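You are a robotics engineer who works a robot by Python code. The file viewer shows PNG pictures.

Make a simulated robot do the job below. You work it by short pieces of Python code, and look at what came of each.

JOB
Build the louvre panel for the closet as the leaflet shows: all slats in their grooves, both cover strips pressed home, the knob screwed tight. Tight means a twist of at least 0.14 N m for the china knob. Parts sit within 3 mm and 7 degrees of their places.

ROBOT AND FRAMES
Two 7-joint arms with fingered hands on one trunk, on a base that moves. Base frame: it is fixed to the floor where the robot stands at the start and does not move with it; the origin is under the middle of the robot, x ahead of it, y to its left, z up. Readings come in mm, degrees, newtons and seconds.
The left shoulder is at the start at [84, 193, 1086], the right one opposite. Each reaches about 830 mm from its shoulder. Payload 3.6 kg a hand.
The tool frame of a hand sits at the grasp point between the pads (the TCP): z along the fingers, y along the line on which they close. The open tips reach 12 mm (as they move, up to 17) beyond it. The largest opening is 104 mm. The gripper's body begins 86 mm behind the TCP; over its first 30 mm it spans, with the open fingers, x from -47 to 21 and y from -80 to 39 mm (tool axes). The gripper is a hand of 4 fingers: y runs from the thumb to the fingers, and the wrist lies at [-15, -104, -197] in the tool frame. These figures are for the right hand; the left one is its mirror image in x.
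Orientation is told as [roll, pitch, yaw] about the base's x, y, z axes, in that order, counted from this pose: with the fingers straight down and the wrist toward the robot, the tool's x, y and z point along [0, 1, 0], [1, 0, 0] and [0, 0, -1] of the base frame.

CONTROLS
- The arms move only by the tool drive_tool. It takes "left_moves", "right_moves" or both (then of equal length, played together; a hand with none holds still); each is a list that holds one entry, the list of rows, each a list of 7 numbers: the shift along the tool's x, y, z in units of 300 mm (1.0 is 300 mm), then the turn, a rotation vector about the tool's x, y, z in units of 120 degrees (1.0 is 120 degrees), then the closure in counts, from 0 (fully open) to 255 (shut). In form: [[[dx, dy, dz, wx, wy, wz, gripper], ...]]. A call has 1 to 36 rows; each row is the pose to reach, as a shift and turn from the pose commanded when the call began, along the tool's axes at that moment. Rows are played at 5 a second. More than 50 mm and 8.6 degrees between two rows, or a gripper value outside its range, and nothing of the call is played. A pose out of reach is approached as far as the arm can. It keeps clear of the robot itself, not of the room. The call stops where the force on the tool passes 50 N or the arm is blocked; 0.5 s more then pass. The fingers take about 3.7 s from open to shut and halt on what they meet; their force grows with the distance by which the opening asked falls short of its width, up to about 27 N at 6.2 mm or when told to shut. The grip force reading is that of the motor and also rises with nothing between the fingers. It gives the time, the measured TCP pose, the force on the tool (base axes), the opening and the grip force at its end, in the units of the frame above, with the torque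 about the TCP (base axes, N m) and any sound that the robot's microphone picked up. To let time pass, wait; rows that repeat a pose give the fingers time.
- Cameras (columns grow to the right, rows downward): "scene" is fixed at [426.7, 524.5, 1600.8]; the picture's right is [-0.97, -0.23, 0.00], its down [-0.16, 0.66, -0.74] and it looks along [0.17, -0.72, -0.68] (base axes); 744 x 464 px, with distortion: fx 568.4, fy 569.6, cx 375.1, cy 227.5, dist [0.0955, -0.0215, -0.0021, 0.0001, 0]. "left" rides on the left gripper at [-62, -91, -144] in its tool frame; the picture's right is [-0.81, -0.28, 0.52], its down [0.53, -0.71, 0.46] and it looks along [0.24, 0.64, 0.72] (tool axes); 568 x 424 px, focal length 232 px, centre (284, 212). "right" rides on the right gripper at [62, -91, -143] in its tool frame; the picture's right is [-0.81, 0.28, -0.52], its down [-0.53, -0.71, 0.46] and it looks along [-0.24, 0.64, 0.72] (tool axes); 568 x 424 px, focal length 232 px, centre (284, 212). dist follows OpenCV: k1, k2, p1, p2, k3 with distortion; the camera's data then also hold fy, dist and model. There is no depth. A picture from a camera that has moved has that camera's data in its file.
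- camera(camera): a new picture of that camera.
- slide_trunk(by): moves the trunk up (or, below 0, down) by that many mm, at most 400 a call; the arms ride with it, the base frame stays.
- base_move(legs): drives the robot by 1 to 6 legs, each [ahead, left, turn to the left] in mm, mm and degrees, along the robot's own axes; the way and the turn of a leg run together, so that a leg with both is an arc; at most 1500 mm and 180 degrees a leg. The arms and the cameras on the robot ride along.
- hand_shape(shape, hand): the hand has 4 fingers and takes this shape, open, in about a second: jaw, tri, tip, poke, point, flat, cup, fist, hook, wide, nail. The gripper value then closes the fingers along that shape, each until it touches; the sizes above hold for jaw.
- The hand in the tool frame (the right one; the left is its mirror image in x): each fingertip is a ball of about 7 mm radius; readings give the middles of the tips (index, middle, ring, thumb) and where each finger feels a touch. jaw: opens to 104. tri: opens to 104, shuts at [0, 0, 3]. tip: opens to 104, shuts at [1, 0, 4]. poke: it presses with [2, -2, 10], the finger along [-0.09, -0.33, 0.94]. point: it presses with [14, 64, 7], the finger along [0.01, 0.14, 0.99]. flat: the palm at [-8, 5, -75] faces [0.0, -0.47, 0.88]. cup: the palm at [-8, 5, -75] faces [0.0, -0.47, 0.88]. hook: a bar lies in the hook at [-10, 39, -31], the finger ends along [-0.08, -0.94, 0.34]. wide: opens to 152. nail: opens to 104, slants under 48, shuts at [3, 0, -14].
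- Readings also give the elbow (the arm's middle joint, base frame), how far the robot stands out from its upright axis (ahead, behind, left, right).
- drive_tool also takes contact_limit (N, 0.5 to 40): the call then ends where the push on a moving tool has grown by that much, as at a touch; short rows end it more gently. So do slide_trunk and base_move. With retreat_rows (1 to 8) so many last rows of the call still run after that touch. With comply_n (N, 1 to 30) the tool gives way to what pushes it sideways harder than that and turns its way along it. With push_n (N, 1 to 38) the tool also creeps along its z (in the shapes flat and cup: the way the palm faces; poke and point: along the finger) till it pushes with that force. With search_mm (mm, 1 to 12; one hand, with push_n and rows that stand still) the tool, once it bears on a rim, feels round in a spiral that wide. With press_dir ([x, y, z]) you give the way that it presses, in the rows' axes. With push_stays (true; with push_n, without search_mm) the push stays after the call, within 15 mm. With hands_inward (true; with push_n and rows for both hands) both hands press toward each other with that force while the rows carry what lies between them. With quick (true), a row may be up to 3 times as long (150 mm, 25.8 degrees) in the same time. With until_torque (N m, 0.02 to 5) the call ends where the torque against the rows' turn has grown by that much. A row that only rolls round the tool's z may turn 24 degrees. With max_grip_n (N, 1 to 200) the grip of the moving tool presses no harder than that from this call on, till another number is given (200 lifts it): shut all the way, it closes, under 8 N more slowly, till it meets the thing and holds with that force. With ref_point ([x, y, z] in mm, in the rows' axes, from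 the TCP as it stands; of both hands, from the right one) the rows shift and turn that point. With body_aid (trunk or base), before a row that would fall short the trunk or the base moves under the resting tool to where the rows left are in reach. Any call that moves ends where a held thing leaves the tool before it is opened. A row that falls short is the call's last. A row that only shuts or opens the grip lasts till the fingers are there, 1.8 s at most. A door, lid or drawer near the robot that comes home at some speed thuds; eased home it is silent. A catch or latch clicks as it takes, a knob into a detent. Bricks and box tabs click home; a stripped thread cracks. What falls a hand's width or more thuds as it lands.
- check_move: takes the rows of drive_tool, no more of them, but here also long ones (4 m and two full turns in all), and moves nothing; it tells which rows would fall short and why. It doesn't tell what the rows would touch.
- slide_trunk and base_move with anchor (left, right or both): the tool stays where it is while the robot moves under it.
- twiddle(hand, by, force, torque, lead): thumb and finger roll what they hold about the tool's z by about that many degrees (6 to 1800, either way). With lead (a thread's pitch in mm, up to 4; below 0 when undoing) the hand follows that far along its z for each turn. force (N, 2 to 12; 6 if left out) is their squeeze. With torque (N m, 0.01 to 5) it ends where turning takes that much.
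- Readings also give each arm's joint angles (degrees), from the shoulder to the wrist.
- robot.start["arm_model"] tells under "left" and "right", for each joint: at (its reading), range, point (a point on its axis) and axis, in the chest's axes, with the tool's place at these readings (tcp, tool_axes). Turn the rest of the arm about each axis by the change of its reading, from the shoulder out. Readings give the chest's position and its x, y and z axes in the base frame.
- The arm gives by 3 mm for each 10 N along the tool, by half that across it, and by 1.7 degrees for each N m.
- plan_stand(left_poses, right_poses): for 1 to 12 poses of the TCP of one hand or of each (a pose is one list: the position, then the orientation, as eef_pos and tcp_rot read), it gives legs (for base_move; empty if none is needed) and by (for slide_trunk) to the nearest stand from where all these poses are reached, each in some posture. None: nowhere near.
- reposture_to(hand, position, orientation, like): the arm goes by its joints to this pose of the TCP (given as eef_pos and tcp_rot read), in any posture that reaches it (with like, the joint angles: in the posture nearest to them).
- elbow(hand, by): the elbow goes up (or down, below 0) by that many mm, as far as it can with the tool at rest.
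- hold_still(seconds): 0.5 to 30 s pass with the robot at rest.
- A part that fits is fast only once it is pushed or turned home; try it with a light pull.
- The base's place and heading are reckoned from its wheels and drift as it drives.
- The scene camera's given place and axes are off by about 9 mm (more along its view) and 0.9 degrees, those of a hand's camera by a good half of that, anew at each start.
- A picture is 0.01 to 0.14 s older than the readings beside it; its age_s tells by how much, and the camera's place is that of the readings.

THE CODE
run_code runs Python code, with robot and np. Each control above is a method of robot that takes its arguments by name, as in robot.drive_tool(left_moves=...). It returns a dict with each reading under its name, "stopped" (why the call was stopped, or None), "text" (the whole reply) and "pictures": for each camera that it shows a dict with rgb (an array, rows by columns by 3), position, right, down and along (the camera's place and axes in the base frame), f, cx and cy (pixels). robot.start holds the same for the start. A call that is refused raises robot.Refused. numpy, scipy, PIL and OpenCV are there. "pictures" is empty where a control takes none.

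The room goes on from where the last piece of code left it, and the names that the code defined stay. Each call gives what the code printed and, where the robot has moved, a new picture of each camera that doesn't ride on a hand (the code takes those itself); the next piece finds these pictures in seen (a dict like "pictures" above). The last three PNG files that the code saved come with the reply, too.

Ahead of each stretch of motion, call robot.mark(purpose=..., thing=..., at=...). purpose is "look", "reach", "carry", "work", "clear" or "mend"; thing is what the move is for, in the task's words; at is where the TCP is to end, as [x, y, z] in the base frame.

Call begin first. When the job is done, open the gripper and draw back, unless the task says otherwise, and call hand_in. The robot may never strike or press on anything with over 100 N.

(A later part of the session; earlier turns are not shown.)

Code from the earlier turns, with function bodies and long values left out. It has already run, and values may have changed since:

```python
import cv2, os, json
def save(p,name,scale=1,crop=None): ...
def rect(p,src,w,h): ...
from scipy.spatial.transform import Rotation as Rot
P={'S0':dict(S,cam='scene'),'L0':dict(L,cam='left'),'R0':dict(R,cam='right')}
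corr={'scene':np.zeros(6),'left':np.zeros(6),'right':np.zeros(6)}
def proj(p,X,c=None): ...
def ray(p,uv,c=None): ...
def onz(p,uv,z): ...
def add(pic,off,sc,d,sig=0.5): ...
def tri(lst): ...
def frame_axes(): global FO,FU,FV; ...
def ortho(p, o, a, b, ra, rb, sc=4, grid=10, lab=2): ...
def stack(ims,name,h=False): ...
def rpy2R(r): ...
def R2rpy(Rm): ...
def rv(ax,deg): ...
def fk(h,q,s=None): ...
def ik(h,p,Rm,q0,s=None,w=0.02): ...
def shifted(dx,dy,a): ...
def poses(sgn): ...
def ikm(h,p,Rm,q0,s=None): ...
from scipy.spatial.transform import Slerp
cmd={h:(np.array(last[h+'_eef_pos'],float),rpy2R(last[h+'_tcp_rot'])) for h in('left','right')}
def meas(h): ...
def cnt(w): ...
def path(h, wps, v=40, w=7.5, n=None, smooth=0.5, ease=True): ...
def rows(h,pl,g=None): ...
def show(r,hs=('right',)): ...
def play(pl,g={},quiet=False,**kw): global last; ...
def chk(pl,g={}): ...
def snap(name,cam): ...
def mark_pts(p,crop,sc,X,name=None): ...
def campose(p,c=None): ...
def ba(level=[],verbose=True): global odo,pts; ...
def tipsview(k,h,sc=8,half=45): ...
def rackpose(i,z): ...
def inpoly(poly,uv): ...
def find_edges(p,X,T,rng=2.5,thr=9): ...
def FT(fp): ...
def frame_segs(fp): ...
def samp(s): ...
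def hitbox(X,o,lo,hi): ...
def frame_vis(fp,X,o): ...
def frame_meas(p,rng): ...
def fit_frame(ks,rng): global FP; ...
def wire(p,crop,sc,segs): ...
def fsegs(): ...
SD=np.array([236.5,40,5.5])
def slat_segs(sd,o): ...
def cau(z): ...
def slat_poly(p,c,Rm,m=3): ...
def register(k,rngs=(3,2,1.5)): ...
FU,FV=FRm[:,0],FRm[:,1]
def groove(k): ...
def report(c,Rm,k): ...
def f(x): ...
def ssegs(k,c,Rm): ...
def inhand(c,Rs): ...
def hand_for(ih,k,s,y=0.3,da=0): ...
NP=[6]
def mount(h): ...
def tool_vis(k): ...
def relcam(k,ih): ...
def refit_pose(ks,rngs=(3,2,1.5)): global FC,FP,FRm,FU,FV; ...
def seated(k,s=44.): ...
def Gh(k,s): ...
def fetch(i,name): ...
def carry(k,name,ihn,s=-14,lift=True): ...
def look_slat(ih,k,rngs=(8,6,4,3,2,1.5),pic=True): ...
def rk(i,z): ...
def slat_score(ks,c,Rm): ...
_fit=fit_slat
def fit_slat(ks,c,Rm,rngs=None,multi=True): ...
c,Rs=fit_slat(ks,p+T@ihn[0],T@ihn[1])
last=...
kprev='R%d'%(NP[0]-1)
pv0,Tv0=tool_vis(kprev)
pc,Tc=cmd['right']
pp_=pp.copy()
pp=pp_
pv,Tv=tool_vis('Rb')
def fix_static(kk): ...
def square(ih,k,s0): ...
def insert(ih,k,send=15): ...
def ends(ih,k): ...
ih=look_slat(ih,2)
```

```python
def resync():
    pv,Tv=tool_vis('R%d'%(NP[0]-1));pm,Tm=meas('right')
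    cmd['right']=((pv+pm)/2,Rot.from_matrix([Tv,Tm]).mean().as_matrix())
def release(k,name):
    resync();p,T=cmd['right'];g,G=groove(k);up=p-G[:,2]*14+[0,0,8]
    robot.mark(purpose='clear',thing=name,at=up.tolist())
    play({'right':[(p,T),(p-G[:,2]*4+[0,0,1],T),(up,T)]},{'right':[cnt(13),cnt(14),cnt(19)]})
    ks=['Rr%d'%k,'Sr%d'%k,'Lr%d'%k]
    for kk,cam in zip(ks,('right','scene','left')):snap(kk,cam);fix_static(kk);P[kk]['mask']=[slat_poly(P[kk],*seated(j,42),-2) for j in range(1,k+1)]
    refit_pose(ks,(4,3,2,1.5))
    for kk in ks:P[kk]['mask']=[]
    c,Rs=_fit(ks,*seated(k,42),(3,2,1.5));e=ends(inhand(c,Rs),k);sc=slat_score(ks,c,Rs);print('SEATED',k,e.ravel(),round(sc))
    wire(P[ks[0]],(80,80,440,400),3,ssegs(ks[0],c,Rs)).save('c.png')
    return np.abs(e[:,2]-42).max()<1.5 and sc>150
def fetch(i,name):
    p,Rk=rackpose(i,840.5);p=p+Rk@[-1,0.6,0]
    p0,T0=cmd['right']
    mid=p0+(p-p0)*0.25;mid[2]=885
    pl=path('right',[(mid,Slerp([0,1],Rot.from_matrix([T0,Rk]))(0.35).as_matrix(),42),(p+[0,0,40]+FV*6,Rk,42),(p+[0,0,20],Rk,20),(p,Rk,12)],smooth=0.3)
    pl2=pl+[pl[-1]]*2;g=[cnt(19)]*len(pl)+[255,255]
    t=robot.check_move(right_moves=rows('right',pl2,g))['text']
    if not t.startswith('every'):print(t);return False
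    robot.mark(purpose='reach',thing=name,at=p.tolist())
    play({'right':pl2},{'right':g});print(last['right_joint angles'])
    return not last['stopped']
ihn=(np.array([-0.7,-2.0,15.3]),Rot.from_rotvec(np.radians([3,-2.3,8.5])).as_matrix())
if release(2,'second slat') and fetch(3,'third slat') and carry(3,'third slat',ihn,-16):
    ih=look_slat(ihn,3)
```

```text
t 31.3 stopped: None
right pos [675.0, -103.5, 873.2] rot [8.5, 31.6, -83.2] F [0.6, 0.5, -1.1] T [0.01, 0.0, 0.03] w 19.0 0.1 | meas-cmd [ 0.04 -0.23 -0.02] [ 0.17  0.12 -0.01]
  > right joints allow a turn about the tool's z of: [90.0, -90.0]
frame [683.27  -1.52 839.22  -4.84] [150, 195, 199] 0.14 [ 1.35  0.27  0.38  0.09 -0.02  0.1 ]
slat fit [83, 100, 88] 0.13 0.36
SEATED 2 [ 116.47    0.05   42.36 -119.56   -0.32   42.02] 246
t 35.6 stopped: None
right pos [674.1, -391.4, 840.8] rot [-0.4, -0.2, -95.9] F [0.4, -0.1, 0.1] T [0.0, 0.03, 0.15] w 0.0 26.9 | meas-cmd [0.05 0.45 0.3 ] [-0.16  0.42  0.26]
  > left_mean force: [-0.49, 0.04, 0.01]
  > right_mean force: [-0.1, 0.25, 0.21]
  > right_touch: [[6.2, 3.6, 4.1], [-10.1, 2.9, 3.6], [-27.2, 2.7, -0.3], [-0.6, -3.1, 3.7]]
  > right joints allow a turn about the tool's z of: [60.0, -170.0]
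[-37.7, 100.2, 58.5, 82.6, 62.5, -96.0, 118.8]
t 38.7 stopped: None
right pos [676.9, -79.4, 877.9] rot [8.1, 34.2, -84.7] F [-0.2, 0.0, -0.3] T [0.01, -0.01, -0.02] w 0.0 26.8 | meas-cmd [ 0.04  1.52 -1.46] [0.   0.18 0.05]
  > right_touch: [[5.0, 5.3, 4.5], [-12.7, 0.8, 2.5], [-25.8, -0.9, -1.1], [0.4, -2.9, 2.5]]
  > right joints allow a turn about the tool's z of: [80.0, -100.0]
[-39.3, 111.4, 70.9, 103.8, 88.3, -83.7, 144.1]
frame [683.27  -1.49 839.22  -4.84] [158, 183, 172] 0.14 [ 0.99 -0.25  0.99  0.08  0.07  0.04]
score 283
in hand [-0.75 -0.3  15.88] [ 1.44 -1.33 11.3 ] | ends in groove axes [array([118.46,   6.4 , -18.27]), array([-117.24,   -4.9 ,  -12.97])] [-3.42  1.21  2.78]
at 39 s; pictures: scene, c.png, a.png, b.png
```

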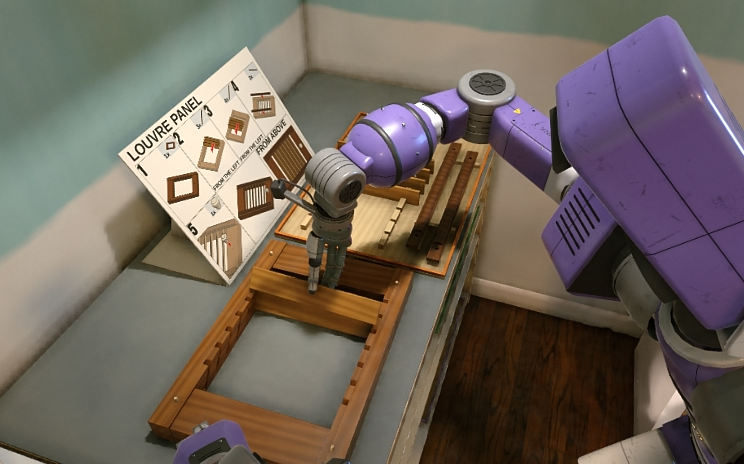

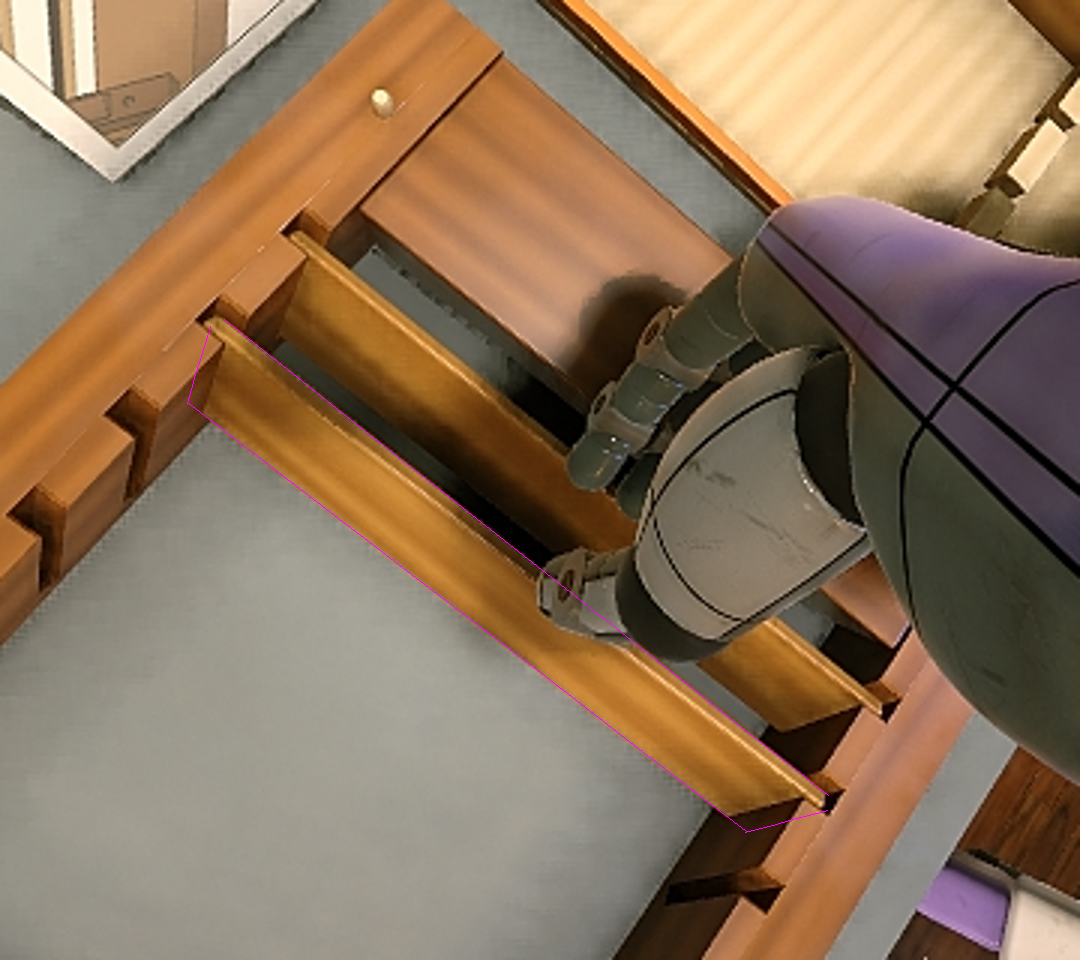

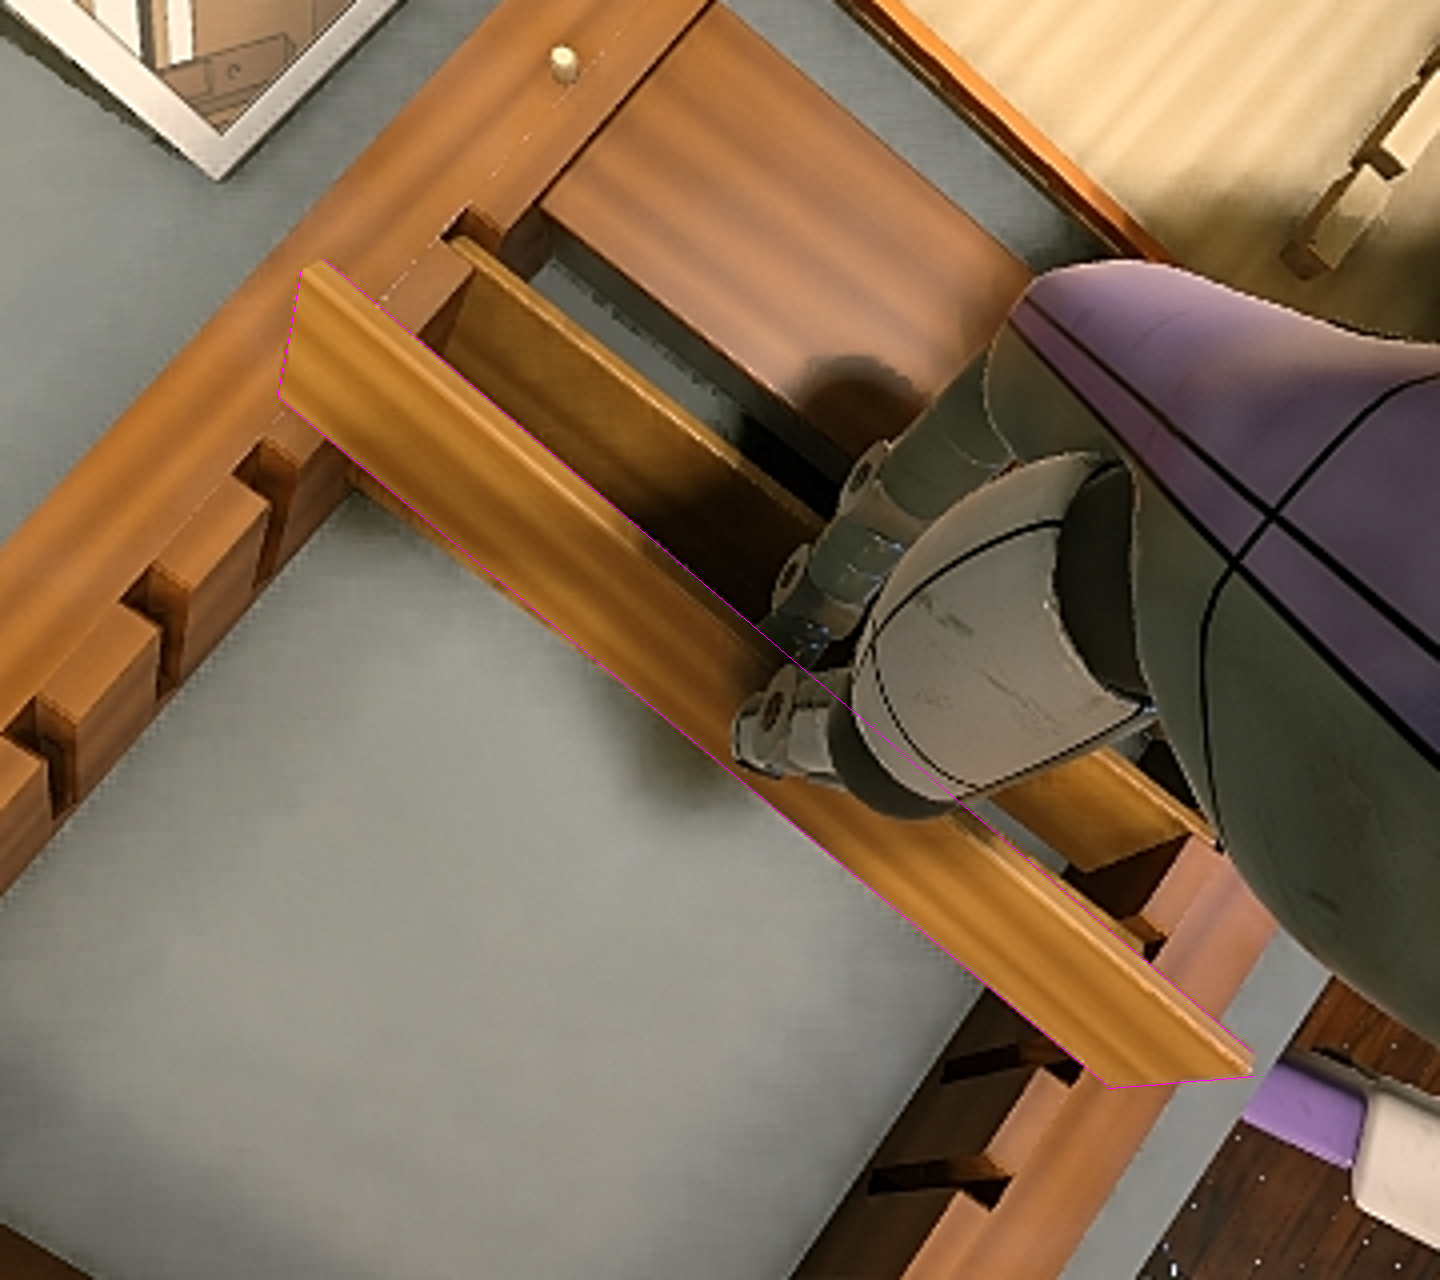

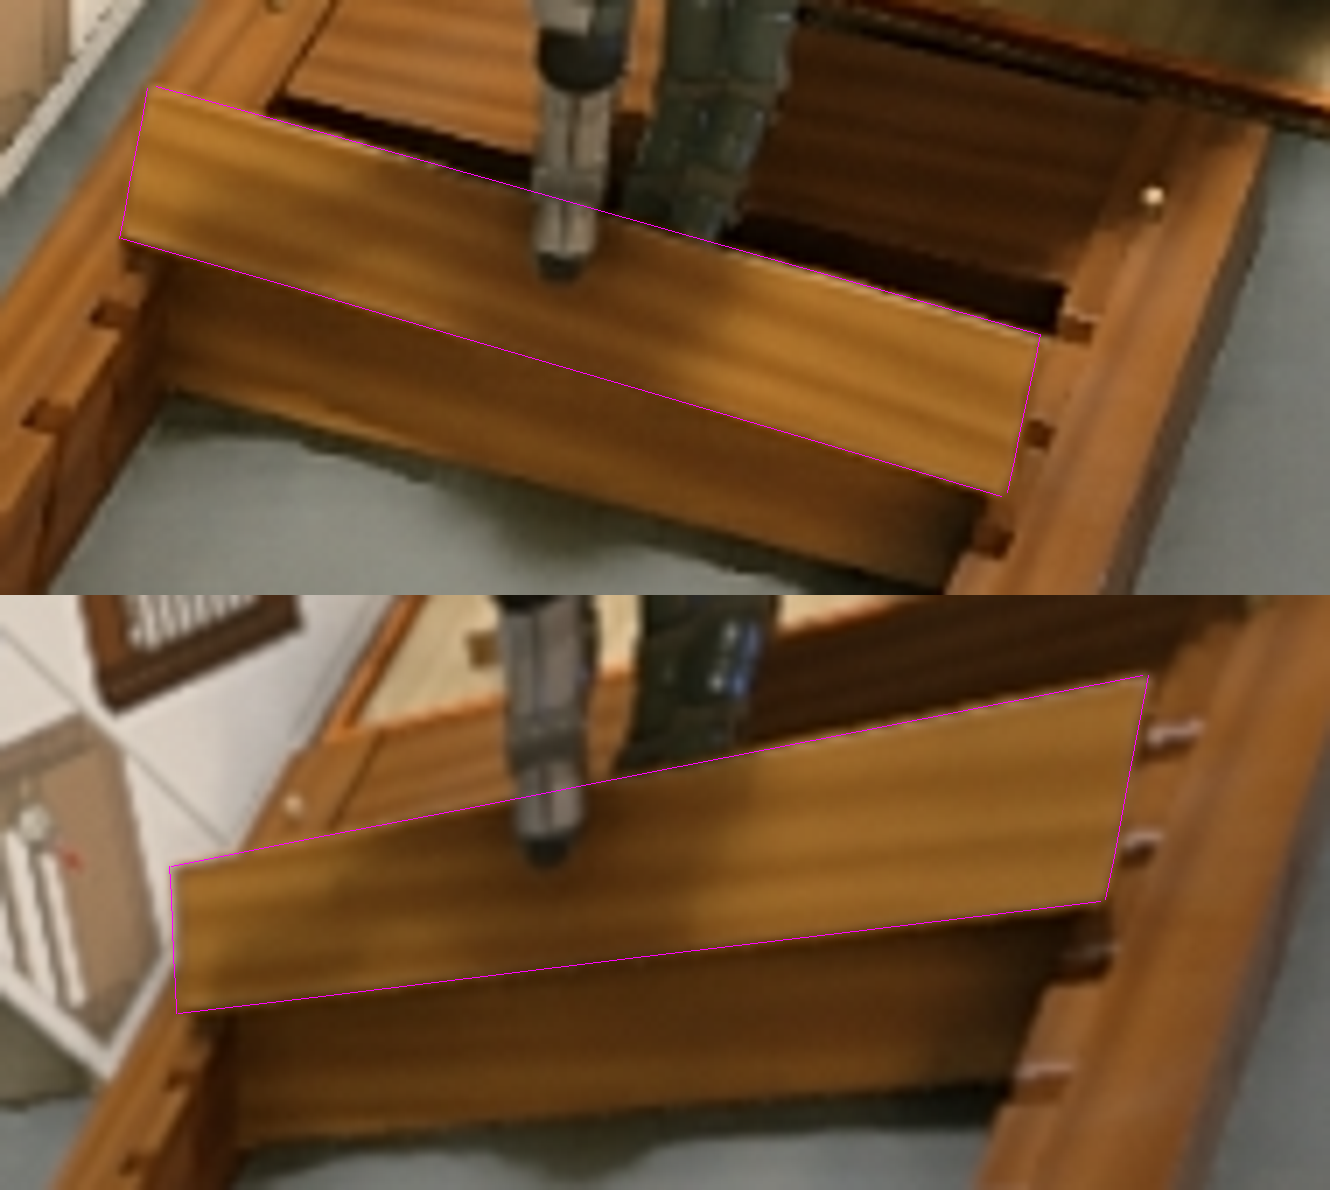

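```python
def seat(k,name):
    global ih
    play({'right':[hand_for(ih,k,-10,-0.5,-2),hand_for(ih,k,-5,-0.2,-2)]},quiet=True)
    ih=look_slat(ih,k);e=ends(ih,k)
    def bad(e):return np.abs(e[:,1]).max()>2.0 or abs(e[:,0].mean())>1.8 or abs(e[0,2]-e[1,2])>5
    if bad(e):
        play({'right':[hand_for(ih,k,-3.5,0,-2)]},quiet=True);ih=look_slat(ih,k);e=ends(ih,k)
        if bad(e):return False
    insert(ih,k,16)
    stopped=last['stopped'];ih=look_slat(ih,k);e=ends(ih,k)
    if stopped or np.abs(e[:,1]).max()>1.3 or e[:,2].min()<12.5:return False
    return release(k,name)
print(seat(3,'third slat'))
```

```text
frame [683.26  -1.58 839.22  -4.84] [153, 180, 166] 0.14 [ 0.98  0.66 -0.22  0.1   0.1   0.05]
score 294
in hand [-0.59  0.2  15.21] [ 1.78 -0.84 11.24] | ends in groove axes [array([118.41,  -0.15,  -6.57]), array([-117.61,    0.19,   -4.72])] [-1.62  0.45 -0.08]
t 41.1 stopped: None
right pos [678.9, -60.8, 854.7] rot [8.1, 32.8, -81.9] F [-0.4, -1.5, 1.0] T [0.05, -0.03, 0.02] w 0.0 27.0 | meas-cmd [ 0.27 -1.31 -0.47] [ 0.07  0.22 -0.3 ]
  > right_touch: [[5.3, 3.9, 4.4], [-13.4, 0.7, 3.0], [-26.1, -2.0, -0.4], [-0.3, -2.9, 4.0]]
  > right joints allow a turn about the tool's z of: [80.0, -100.0]
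frame [683.24  -1.46 839.22  -4.86] [142, 180, 177] 0.14 [ 0.93 -0.5  -0.01  0.15 -0.02 -0.01]
score 260
in hand [-0.38 -0.08 14.7 ] [ 2.68 -1.02 11.39] | ends in groove axes [array([118.1 ,   0.54,  16.02]), array([-117.93,   -0.1 ,   14.93])] [-3.62 -0.27  0.15]
t 42.9 stopped: None
right pos [677.8, -68.7, 874.8] rot [8.1, 32.8, -81.8] F [0.3, -0.3, -0.7] T [0.02, 0.0, -0.02] w 20.2 0.0 | meas-cmd [-0.05  0.78  1.1 ] [0.15 0.05 0.07]
  > right joints allow a turn about the tool's z of: [80.0, -100.0]
frame [683.27  -1.48 839.22  -4.85] [165, 179, 182] 0.13 [0.29 0.97 0.3  0.04 0.06 0.12]
slat fit [78, 98, 85] 0.16 0.39
SEATED 3 [ 117.44    0.14   42.34 -118.59   -0.22   41.98] 234
True
at 43 s; pictures: scene, a.png, b.png, c.png
```

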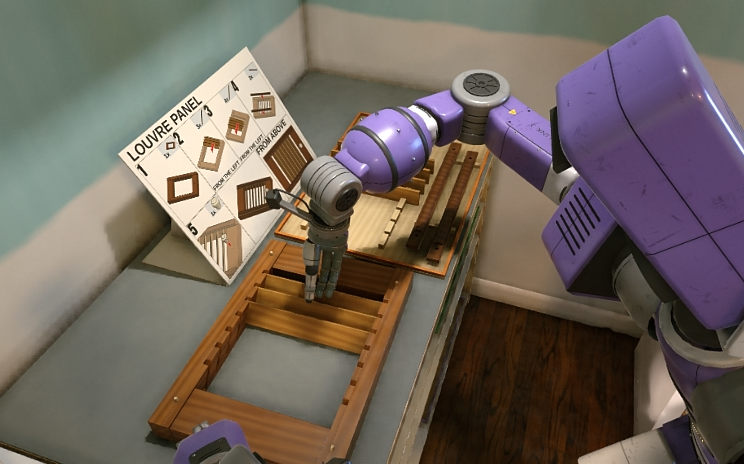

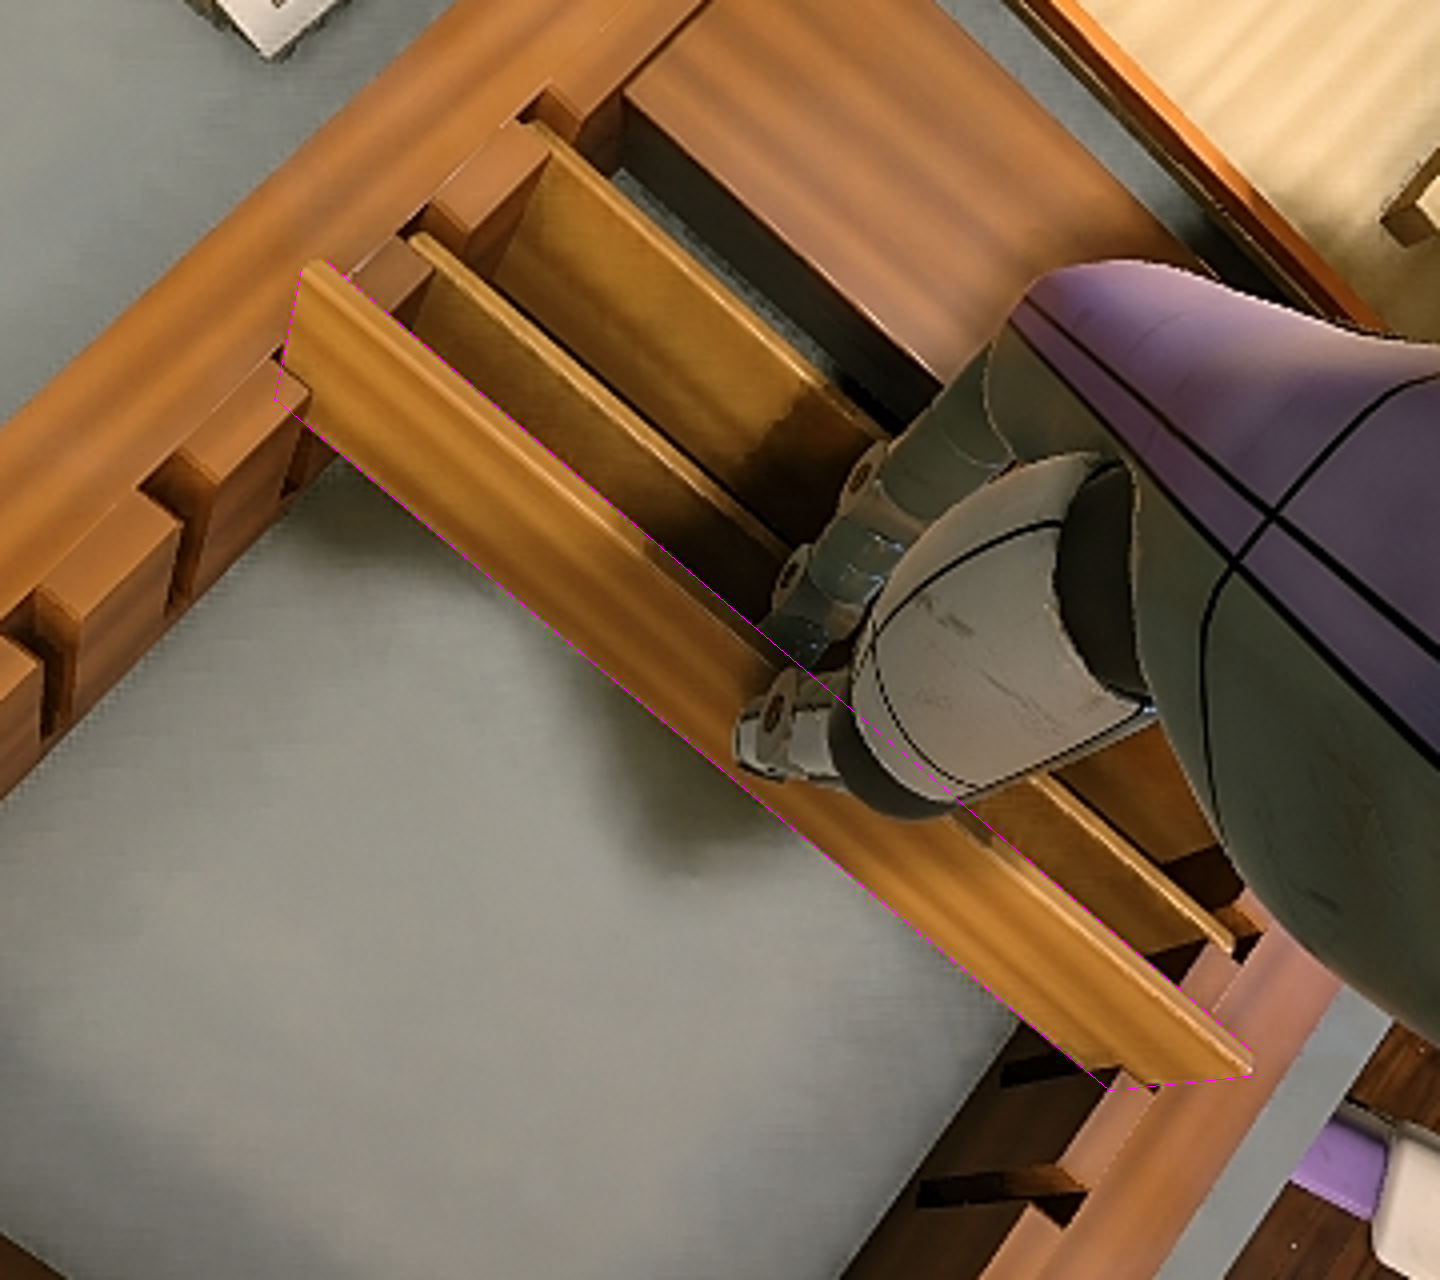

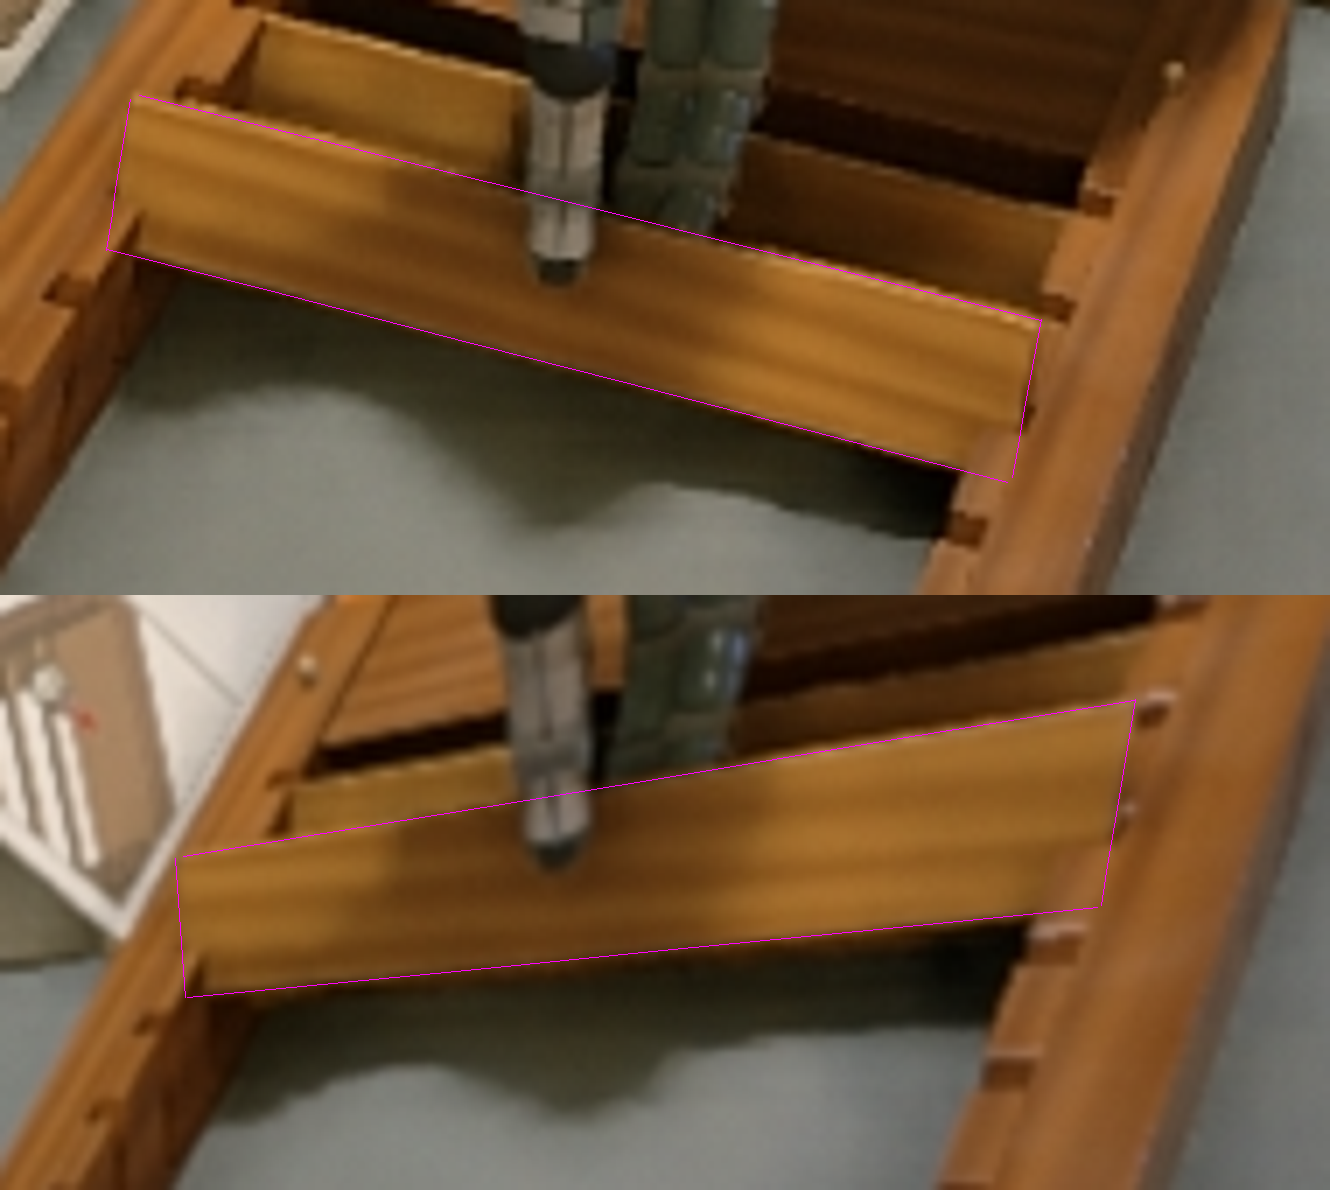

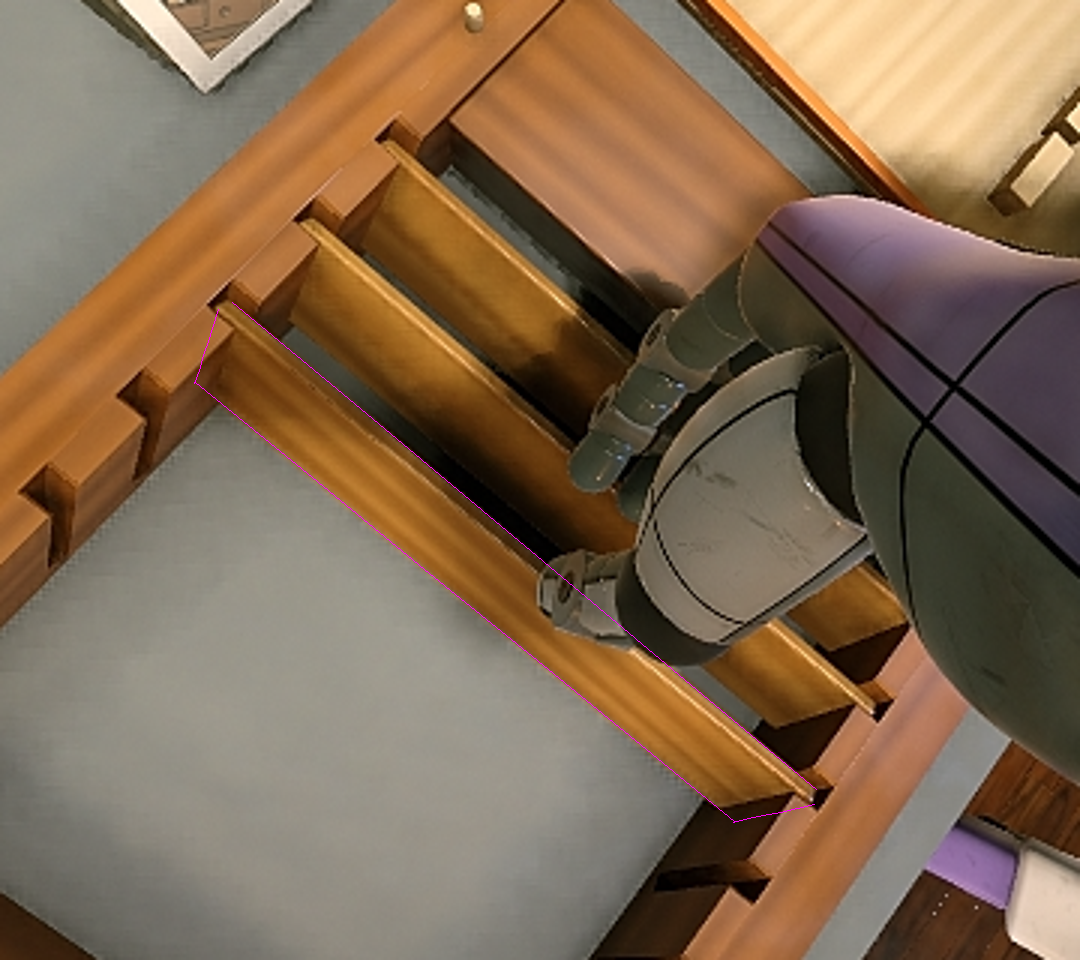

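```python
ihn=(np.array([-0.7,-1.0,15.5]),Rot.from_rotvec(np.radians([2.4,-1.7,10.0])).as_matrix())
def do_slat(k,name):
    global ih
    if not(fetch(k,name) and carry(k,name,ihn,-17)):return False
    ih=look_slat(ihn,k)
    i=NP[0]-1;p,T=cmd['right']
    if slat_score(['R%d'%i,'S%d'%i,'L%d'%i],p+T@ih[0],T@ih[1])<245:return False
    return seat(k,name)
ok=do_slat(4,'fourth slat');print(ok)
if ok:os.remove('a.png');os.remove('b.png')
```

```text
t 47.6 stopped: None
right pos [672.4, -430.0, 839.8] rot [0.0, 0.2, -95.6] F [-0.1, -1.3, 0.5] T [0.0, 0.01, 0.16] w 1.5 27.1 | meas-cmd [ 2.85  1.38 -0.7 ] [ 0.2  -0.02  0.56]
  > left_mean force: [-0.3, 0.26, 0.2]
  > right_mean force: [-0.12, -1.14, 0.19]
  > right_touch: [[4.1, 3.6, 3.7], [-10.7, 3.1, 4.2], [-27.5, 2.9, 1.0], [-0.4, -2.9, 2.5]]
  > right joints allow a turn about the tool's z of: [50.0, -160.0]
[-32.8, 97.6, 53.8, 78.7, 61.3, -92.2, 113.2]
t 50.9 stopped: None
right pos [680.6, -45.8, 881.5] rot [8.8, 34.5, -82.7] F [0.0, 0.2, 1.0] T [-0.02, 0.0, 0.02] w 0.8 27.1 | meas-cmd [0.86 1.41 0.74] [-0.13  0.06  0.07]
  > right_touch: [[6.6, 5.1, 4.3], [-11.1, 1.2, 3.0], [-25.6, -2.1, 1.1], [1.4, -3.4, 2.3]]
  > right joints allow a turn about the tool's z of: [80.0, -100.0]
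[-39.2, 116.3, 70.4, 102.9, 89.3, -82.1, 146.2]
frame [683.24  -1.45 839.22  -4.83] [165, 173, 177] 0.14 [ 0.92 -1.16  1.12  0.18 -0.02  0.12]
score 303
in hand [-0.45 -1.69 15.32] [ 2.78  0.28 10.55] | ends in groove axes [array([118.75,  -1.46, -21.22]), array([-117.14,   -3.35,  -13.09])] [-1.44  1.97  0.48]
frame [683.24  -1.52 839.22  -4.84] [157, 175, 171] 0.14 [ 0.7  -0.59 -0.21  0.13  0.03  0.13]
score 300
in hand [-0.56 -1.54 15.04] [2.69 0.52 9.61] | ends in groove axes [array([117.99,  -2.06,  -5.62]), array([-118.01,    1.89,   -4.88])] [-2.07  0.2  -0.95]
frame [683.23  -1.55 839.22  -4.85] [155, 171, 172] 0.14 [ 1.   -0.89  1.    0.09  0.04  0.06]
score 298
in hand [-0.97 -2.06 15.1 ] [3.13 0.54 9.51] | ends in groove axes [array([117.54,  -0.83,  -3.35]), array([-118.5 ,   -0.39,   -3.42])] [-1.56 -0.01 -0.11]
t 53.8 stopped: None
right pos [681.0, -26.3, 854.9] rot [5.7, 31.9, -83.2] F [0.8, 0.9, 0.6] T [0.05, -0.03, -0.01] w 1.0 27.2 | meas-cmd [-1.42  0.98  0.79] [ 0.21 -0.01  0.42]
  > right_touch: [[6.0, 4.1, 3.1], [-11.5, 1.1, 2.9], [-25.8, -0.5, 1.9], [-0.7, -2.4, 3.7]]
  > right joints allow a turn about the tool's z of: [80.0, -100.0]
frame [683.26  -1.6  839.22  -4.84] [154, 177, 176] 0.14 [1.3  0.22 0.9  0.1  0.14 0.1 ]
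score 258
in hand [-1.44 -1.92 14.77] [5.26 0.59 9.59] | ends in groove axes [array([117.5 ,   0.42,  15.97]), array([-118.53,   -0.  ,   15.47])] [-2.37 -0.12  0.1 ]
t 55.6 stopped: None
right pos [681.2, -34.5, 872.8] rot [5.7, 31.8, -83.2] F [-0.4, 0.1, 0.0] T [0.0, 0.02, 0.0] w 18.5 0.0 | meas-cmd [ 0.68  1.03 -0.6 ] [-0.    0.05 -0.04]
  > right joints allow a turn about the tool's z of: [80.0, -100.0]
frame [683.28  -1.54 839.22  -4.84] [167, 165, 176] 0.14 [ 1.96 -0.53 -0.14  0.12  0.16  0.14]
slat fit [84, 96, 92] 0.15 0.42
SEATED 4 [ 118.24   -0.05   42.27 -117.8     0.02   42.11] 239
True
at 56 s; pictures: scene, c.png
```

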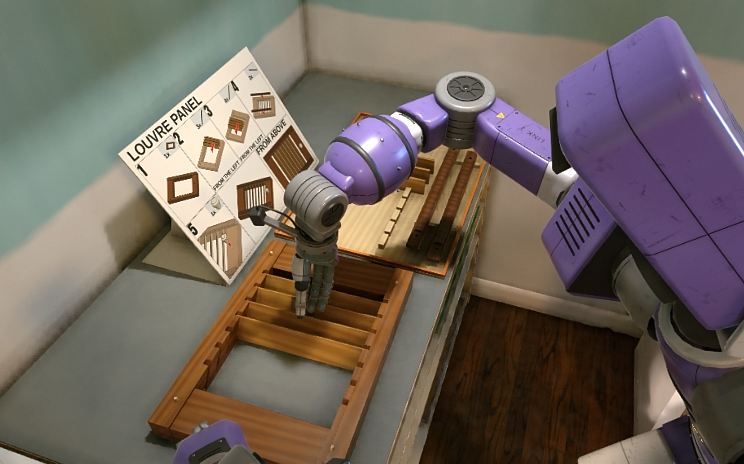

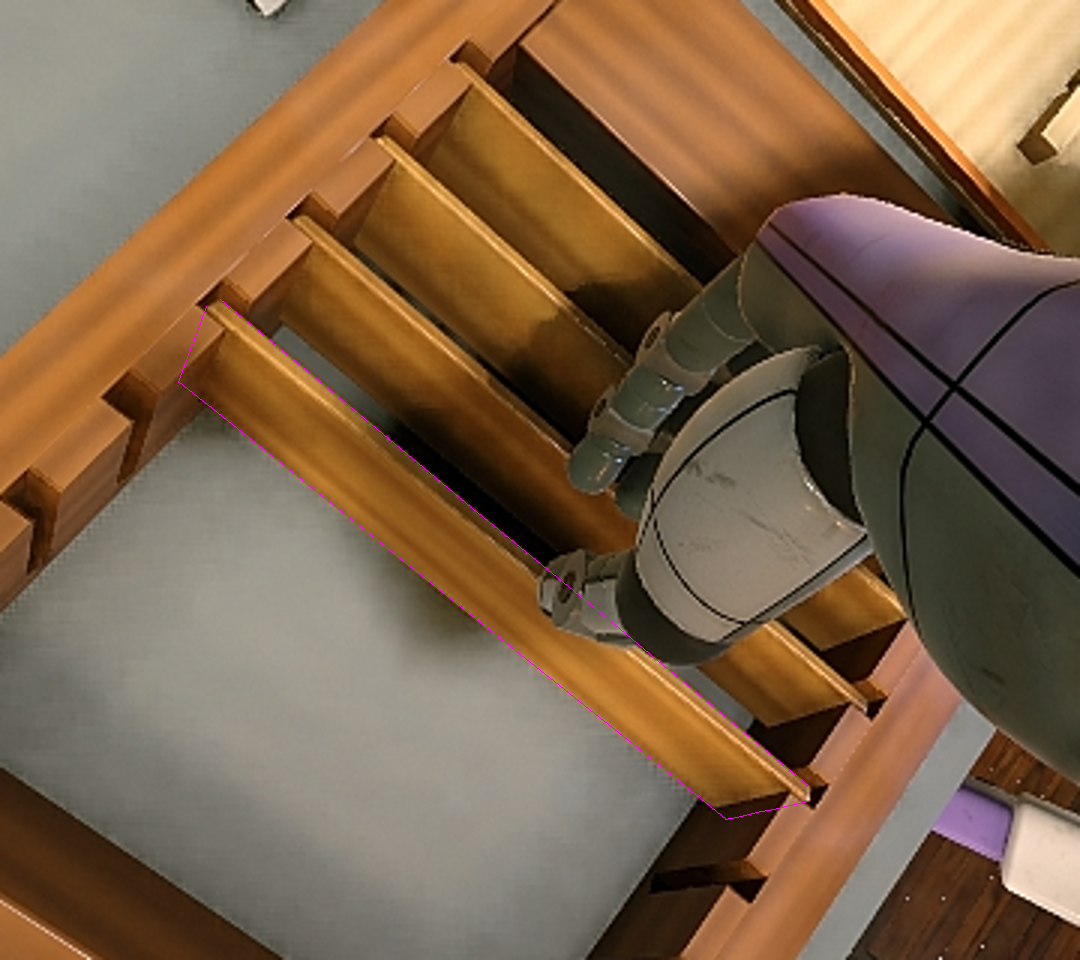

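```python
ihn=(np.array([-0.7,-1.2,15.4]),Rot.from_rotvec(np.radians([2.5,-1.0,10.0])).as_matrix())
ok=do_slat(5,'fifth slat');print(ok)
if ok:os.remove('a.png');os.remove('b.png')
```

```text
t 60.1 stopped: None
right pos [665.8, -470.4, 841.1] rot [-0.1, -0.2, -96.4] F [0.4, -1.5, -0.4] T [-0.04, 0.02, 0.17] w 0.1 26.9 | meas-cmd [0.82 0.63 0.6 ] [-0.19  0.12 -0.24]
  > left_mean force: [-0.19, -0.01, 0.19]
  > right_mean force: [-0.14, -0.97, -0.04]
  > right_touch: [[6.9, 0.7, 3.8], [-11.2, 0.9, 3.1], [-28.5, 0.9, 1.3], [0.0, -5.0, 2.1]]
  > right joints allow a turn about the tool's z of: [50.0, -130.0]
[-30.3, 95.7, 51.1, 73.5, 60.3, -89.2, 108.1]
t 63.8 stopped: None
right pos [683.8, -13.1, 879.2] rot [7.8, 34.1, -83.1] F [-0.1, -0.3, -0.6] T [0.03, 0.01, 0.02] w 0.1 27.1 | meas-cmd [ 0.97  0.55 -1.39] [-0.51  0.26 -0.18]
  > right_touch: [[5.8, 3.2, 3.5], [-8.6, -0.1, 3.2], [-26.6, -2.8, -0.6], [0.4, -4.0, 3.3]]
  > right joints allow a turn about the tool's z of: [80.0, -100.0]
[-39.3, 122.4, 69.5, 100.2, 91.0, -81.5, 149.2]
frame [683.24  -1.56 839.22  -4.83] [167, 172, 171] 0.14 [ 1.23 -0.39  0.41 -0.    0.07  0.12]
score 306
in hand [ 1.03 -1.27 15.64] [ 3.89 -2.2  11.03] | ends in groove axes [array([119.26,  -0.07, -14.15]), array([-116.67,   -4.54,  -19.35])] [-0.71 -1.27  1.08]
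frame [683.24  -1.65 839.22  -4.83] [154, 171, 162] 0.14 [ 0.91 -0.39  0.94  0.09  0.13  0.1 ]
score 295
in hand [ 1.83 -1.27 15.62] [ 3.96 -2.55 10.87] | ends in groove axes [array([118.68,  -0.72,  -4.23]), array([-117.35,   -0.15,   -5.74])] [-1.98 -0.37 -0.14]
t 66.0 stopped: None
right pos [682.1, 7.3, 854.3] rot [9.1, 30.5, -82.6] F [0.1, 0.2, 0.8] T [0.0, 0.01, -0.02] w 0.1 27.3 | meas-cmd [ 0.51  0.53 -0.41] [ 0.02  0.25 -0.14]
  > right_touch: [[6.8, 2.8, 4.4], [-9.0, -0.4, 2.7], [-27.4, -2.4, -1.0], [-0.5, -3.8, 2.7]]
  > right joints allow a turn about the tool's z of: [70.0, -360.0]
frame [683.23  -1.54 839.22  -4.85] [146, 169, 166] 0.14 [ 0.69 -1.99  0.19  0.12  0.01  0.07]
score 262
in hand [ 1.35 -1.49 15.1 ] [ 5.   -2.35 10.96] | ends in groove axes [array([117.52,   0.43,  15.29]), array([-118.51,    0.24,   15.68])] [-3.44  0.09  0.05]
t 67.9 stopped: None
right pos [681.3, -0.9, 872.8] rot [9.2, 30.5, -82.6] F [-0.4, -0.2, 0.2] T [-0.01, 0.02, -0.02] w 20.9 0.1 | meas-cmd [-0.09  1.18 -0.19] [ 0.09 -0.05 -0.01]
  > right joints allow a turn about the tool's z of: [70.0, -110.0]
frame [683.28  -1.54 839.22  -4.84] [160, 148, 158] 0.14 [ 0.98 -1.46 -0.03  0.08  0.12  0.17]
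slat fit [82, 96, 84] 0.15 0.41
SEATED 5 [ 116.98   -0.28   41.94 -119.05    0.06   42.45] 230
True
at 68 s; pictures: scene, c.png
```

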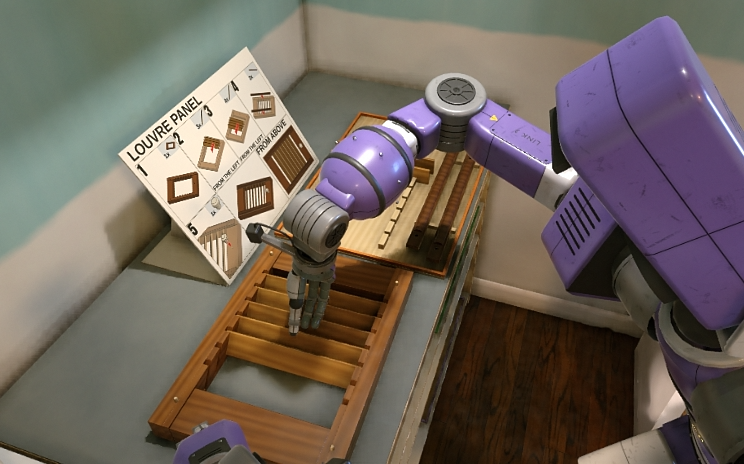

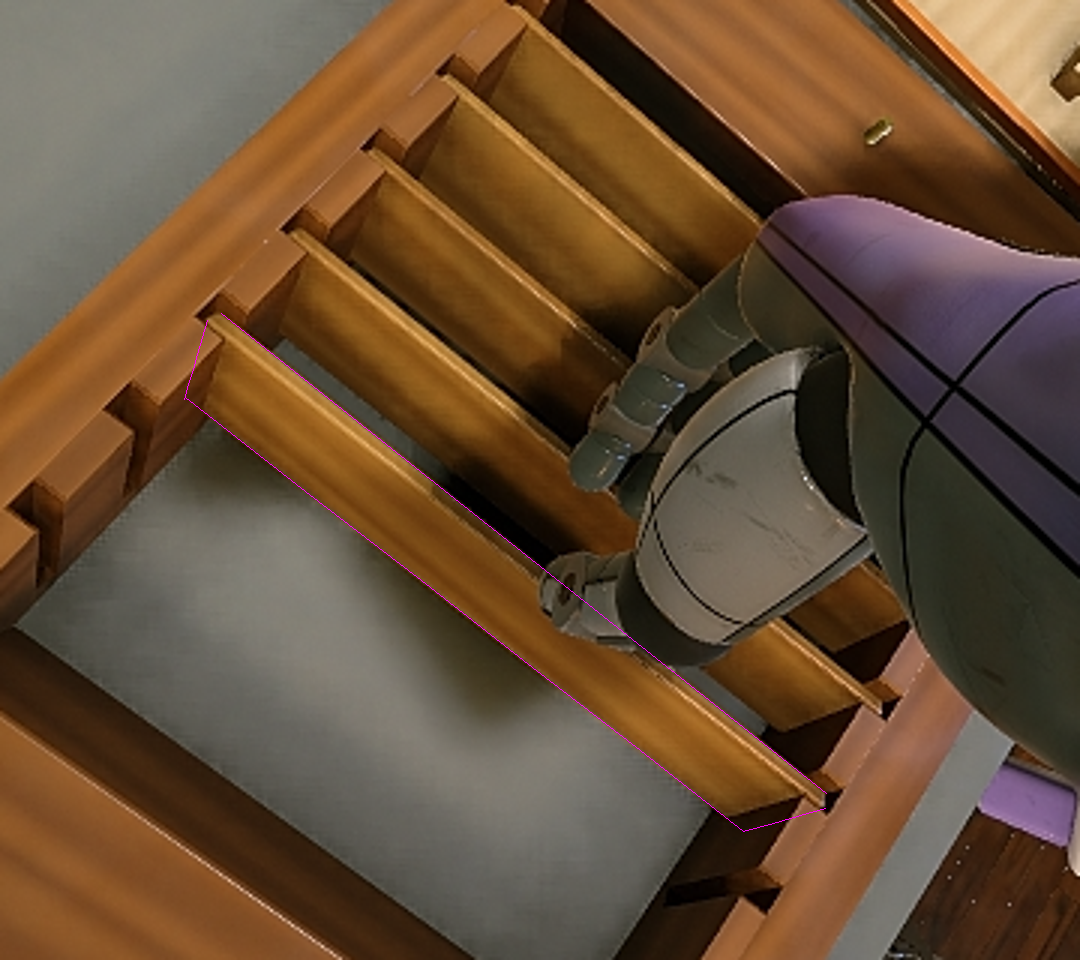

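```python
def do_slat(k,name):
    global ih
    if not fetch(k,name):return False
    snap('Rk%d'%k,'right')
    if not carry(k,name,ihn,-17):return False
    ih=look_slat(ihn,k)
    i=NP[0]-1;p,T=cmd['right']
    if slat_score(['R%d'%i,'S%d'%i,'L%d'%i],p+T@ih[0],T@ih[1])<245:return False
    return seat(k,name)
ok=do_slat(6,'sixth slat');print(ok)
if ok:os.remove('a.png');os.remove('b.png')
```

```text
t 73.3 stopped: None
right pos [662.0, -511.7, 840.7] rot [0.1, 0.0, -95.9] F [-0.4, -2.0, 0.4] T [-0.02, 0.0, 0.15] w 0.5 26.7 | meas-cmd [ 1.63 -1.07  0.2 ] [-0.01 -0.1   0.26]
  > left_mean force: [0.09, 0.22, -0.09]
  > right_mean force: [-0.17, -0.67, 0.06]
  > right_touch: [[5.7, 2.1, 3.6], [-10.2, 2.2, 4.2], [-26.6, 2.1, 0.2], [0.0, -4.2, 2.2]]
  > right joints allow a turn about the tool's z of: [30.0, -120.0]
[-29.1, 94.7, 49.8, 67.0, 60.2, -84.8, 101.5]
t 77.3 stopped: None
right pos [687.3, 21.5, 881.3] rot [8.4, 34.5, -82.7] F [0.5, -0.1, -0.3] T [0.01, 0.01, -0.02] w 0.0 26.6 | meas-cmd [1.62 1.43 0.71] [-0.06 -0.18 -0.12]
  > right_touch: [[7.3, 3.4, 4.0], [-11.4, 1.3, 3.1], [-25.4, -1.4, 0.1], [0.7, -2.7, 2.5]]
  > right joints allow a turn about the tool's z of: [70.0, -360.0]
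[-38.7, 127.9, 68.3, 98.0, 92.6, -79.7, 151.8]
frame [683.22  -1.57 839.22  -4.84] [158, 165, 160] 0.14 [-0.35 -0.47  0.95  0.08 -0.07  0.07]
score 311
in hand [ 1.5  -0.61 14.17] [2.97 0.35 9.77] | ends in groove axes [array([120.73,  -2.24, -20.94]), array([-115.24,   -1.02,  -15.6 ])] [-1.42  1.3  -0.28]
frame [683.27  -1.54 839.22  -4.87] [150, 162, 153] 0.14 [ 2.12 -1.69  1.76  0.12  0.05  0.05]
score 291
in hand [ 1.54 -0.54 14.22] [2.9  0.2  9.58] | ends in groove axes [array([117.94,  -0.51,  -4.6 ]), array([-118.09,    0.35,   -5.35])] [-2.08 -0.18 -0.21]
t 79.5 stopped: None
right pos [686.9, 42.2, 854.1] rot [6.3, 31.9, -83.6] F [0.5, 1.0, -0.4] T [0.04, 0.04, -0.06] w 0.0 26.8 | meas-cmd [1.39 0.49 0.2 ] [ 0.04 -0.19 -0.15]
  > right_touch: [[7.5, 3.8, 3.7], [-10.0, 0.8, 2.4], [-25.6, -2.3, -1.2], [0.1, -3.2, 3.3]]
  > right joints allow a turn about the tool's z of: [60.0, -360.0]
frame [683.28  -1.58 839.22  -4.87] [143, 157, 145] 0.14 [ 1.65 -1.09 -0.23  0.09  0.03  0.03]
score 279
in hand [ 1.28 -0.62 13.79] [4.01 0.25 9.79] | ends in groove axes [array([117.72,   0.76,  15.66]), array([-118.31,   -0.15,   15.6 ])] [-3.39 -0.02  0.22]
t 81.4 stopped: None
right pos [685.8, 32.9, 873.6] rot [6.4, 31.8, -83.5] F [0.0, -0.6, -0.5] T [0.01, 0.0, 0.02] w 17.9 0.0 | meas-cmd [0.22 0.27 0.96] [-0.06 -0.08  0.07]
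  > right joints allow a turn about the tool's z of: [60.0, -360.0]
frame [683.27  -1.55 839.22  -4.86] [145, 127, 141] 0.14 [ 1.79 -0.45 -0.43  0.1   0.05  0.14]
slat fit [82, 91, 88] 0.13 0.4
SEATED 6 [ 118.04    0.17   42.5  -118.      0.09   42.45] 230
True
at 81 s; pictures: scene, c.png
```

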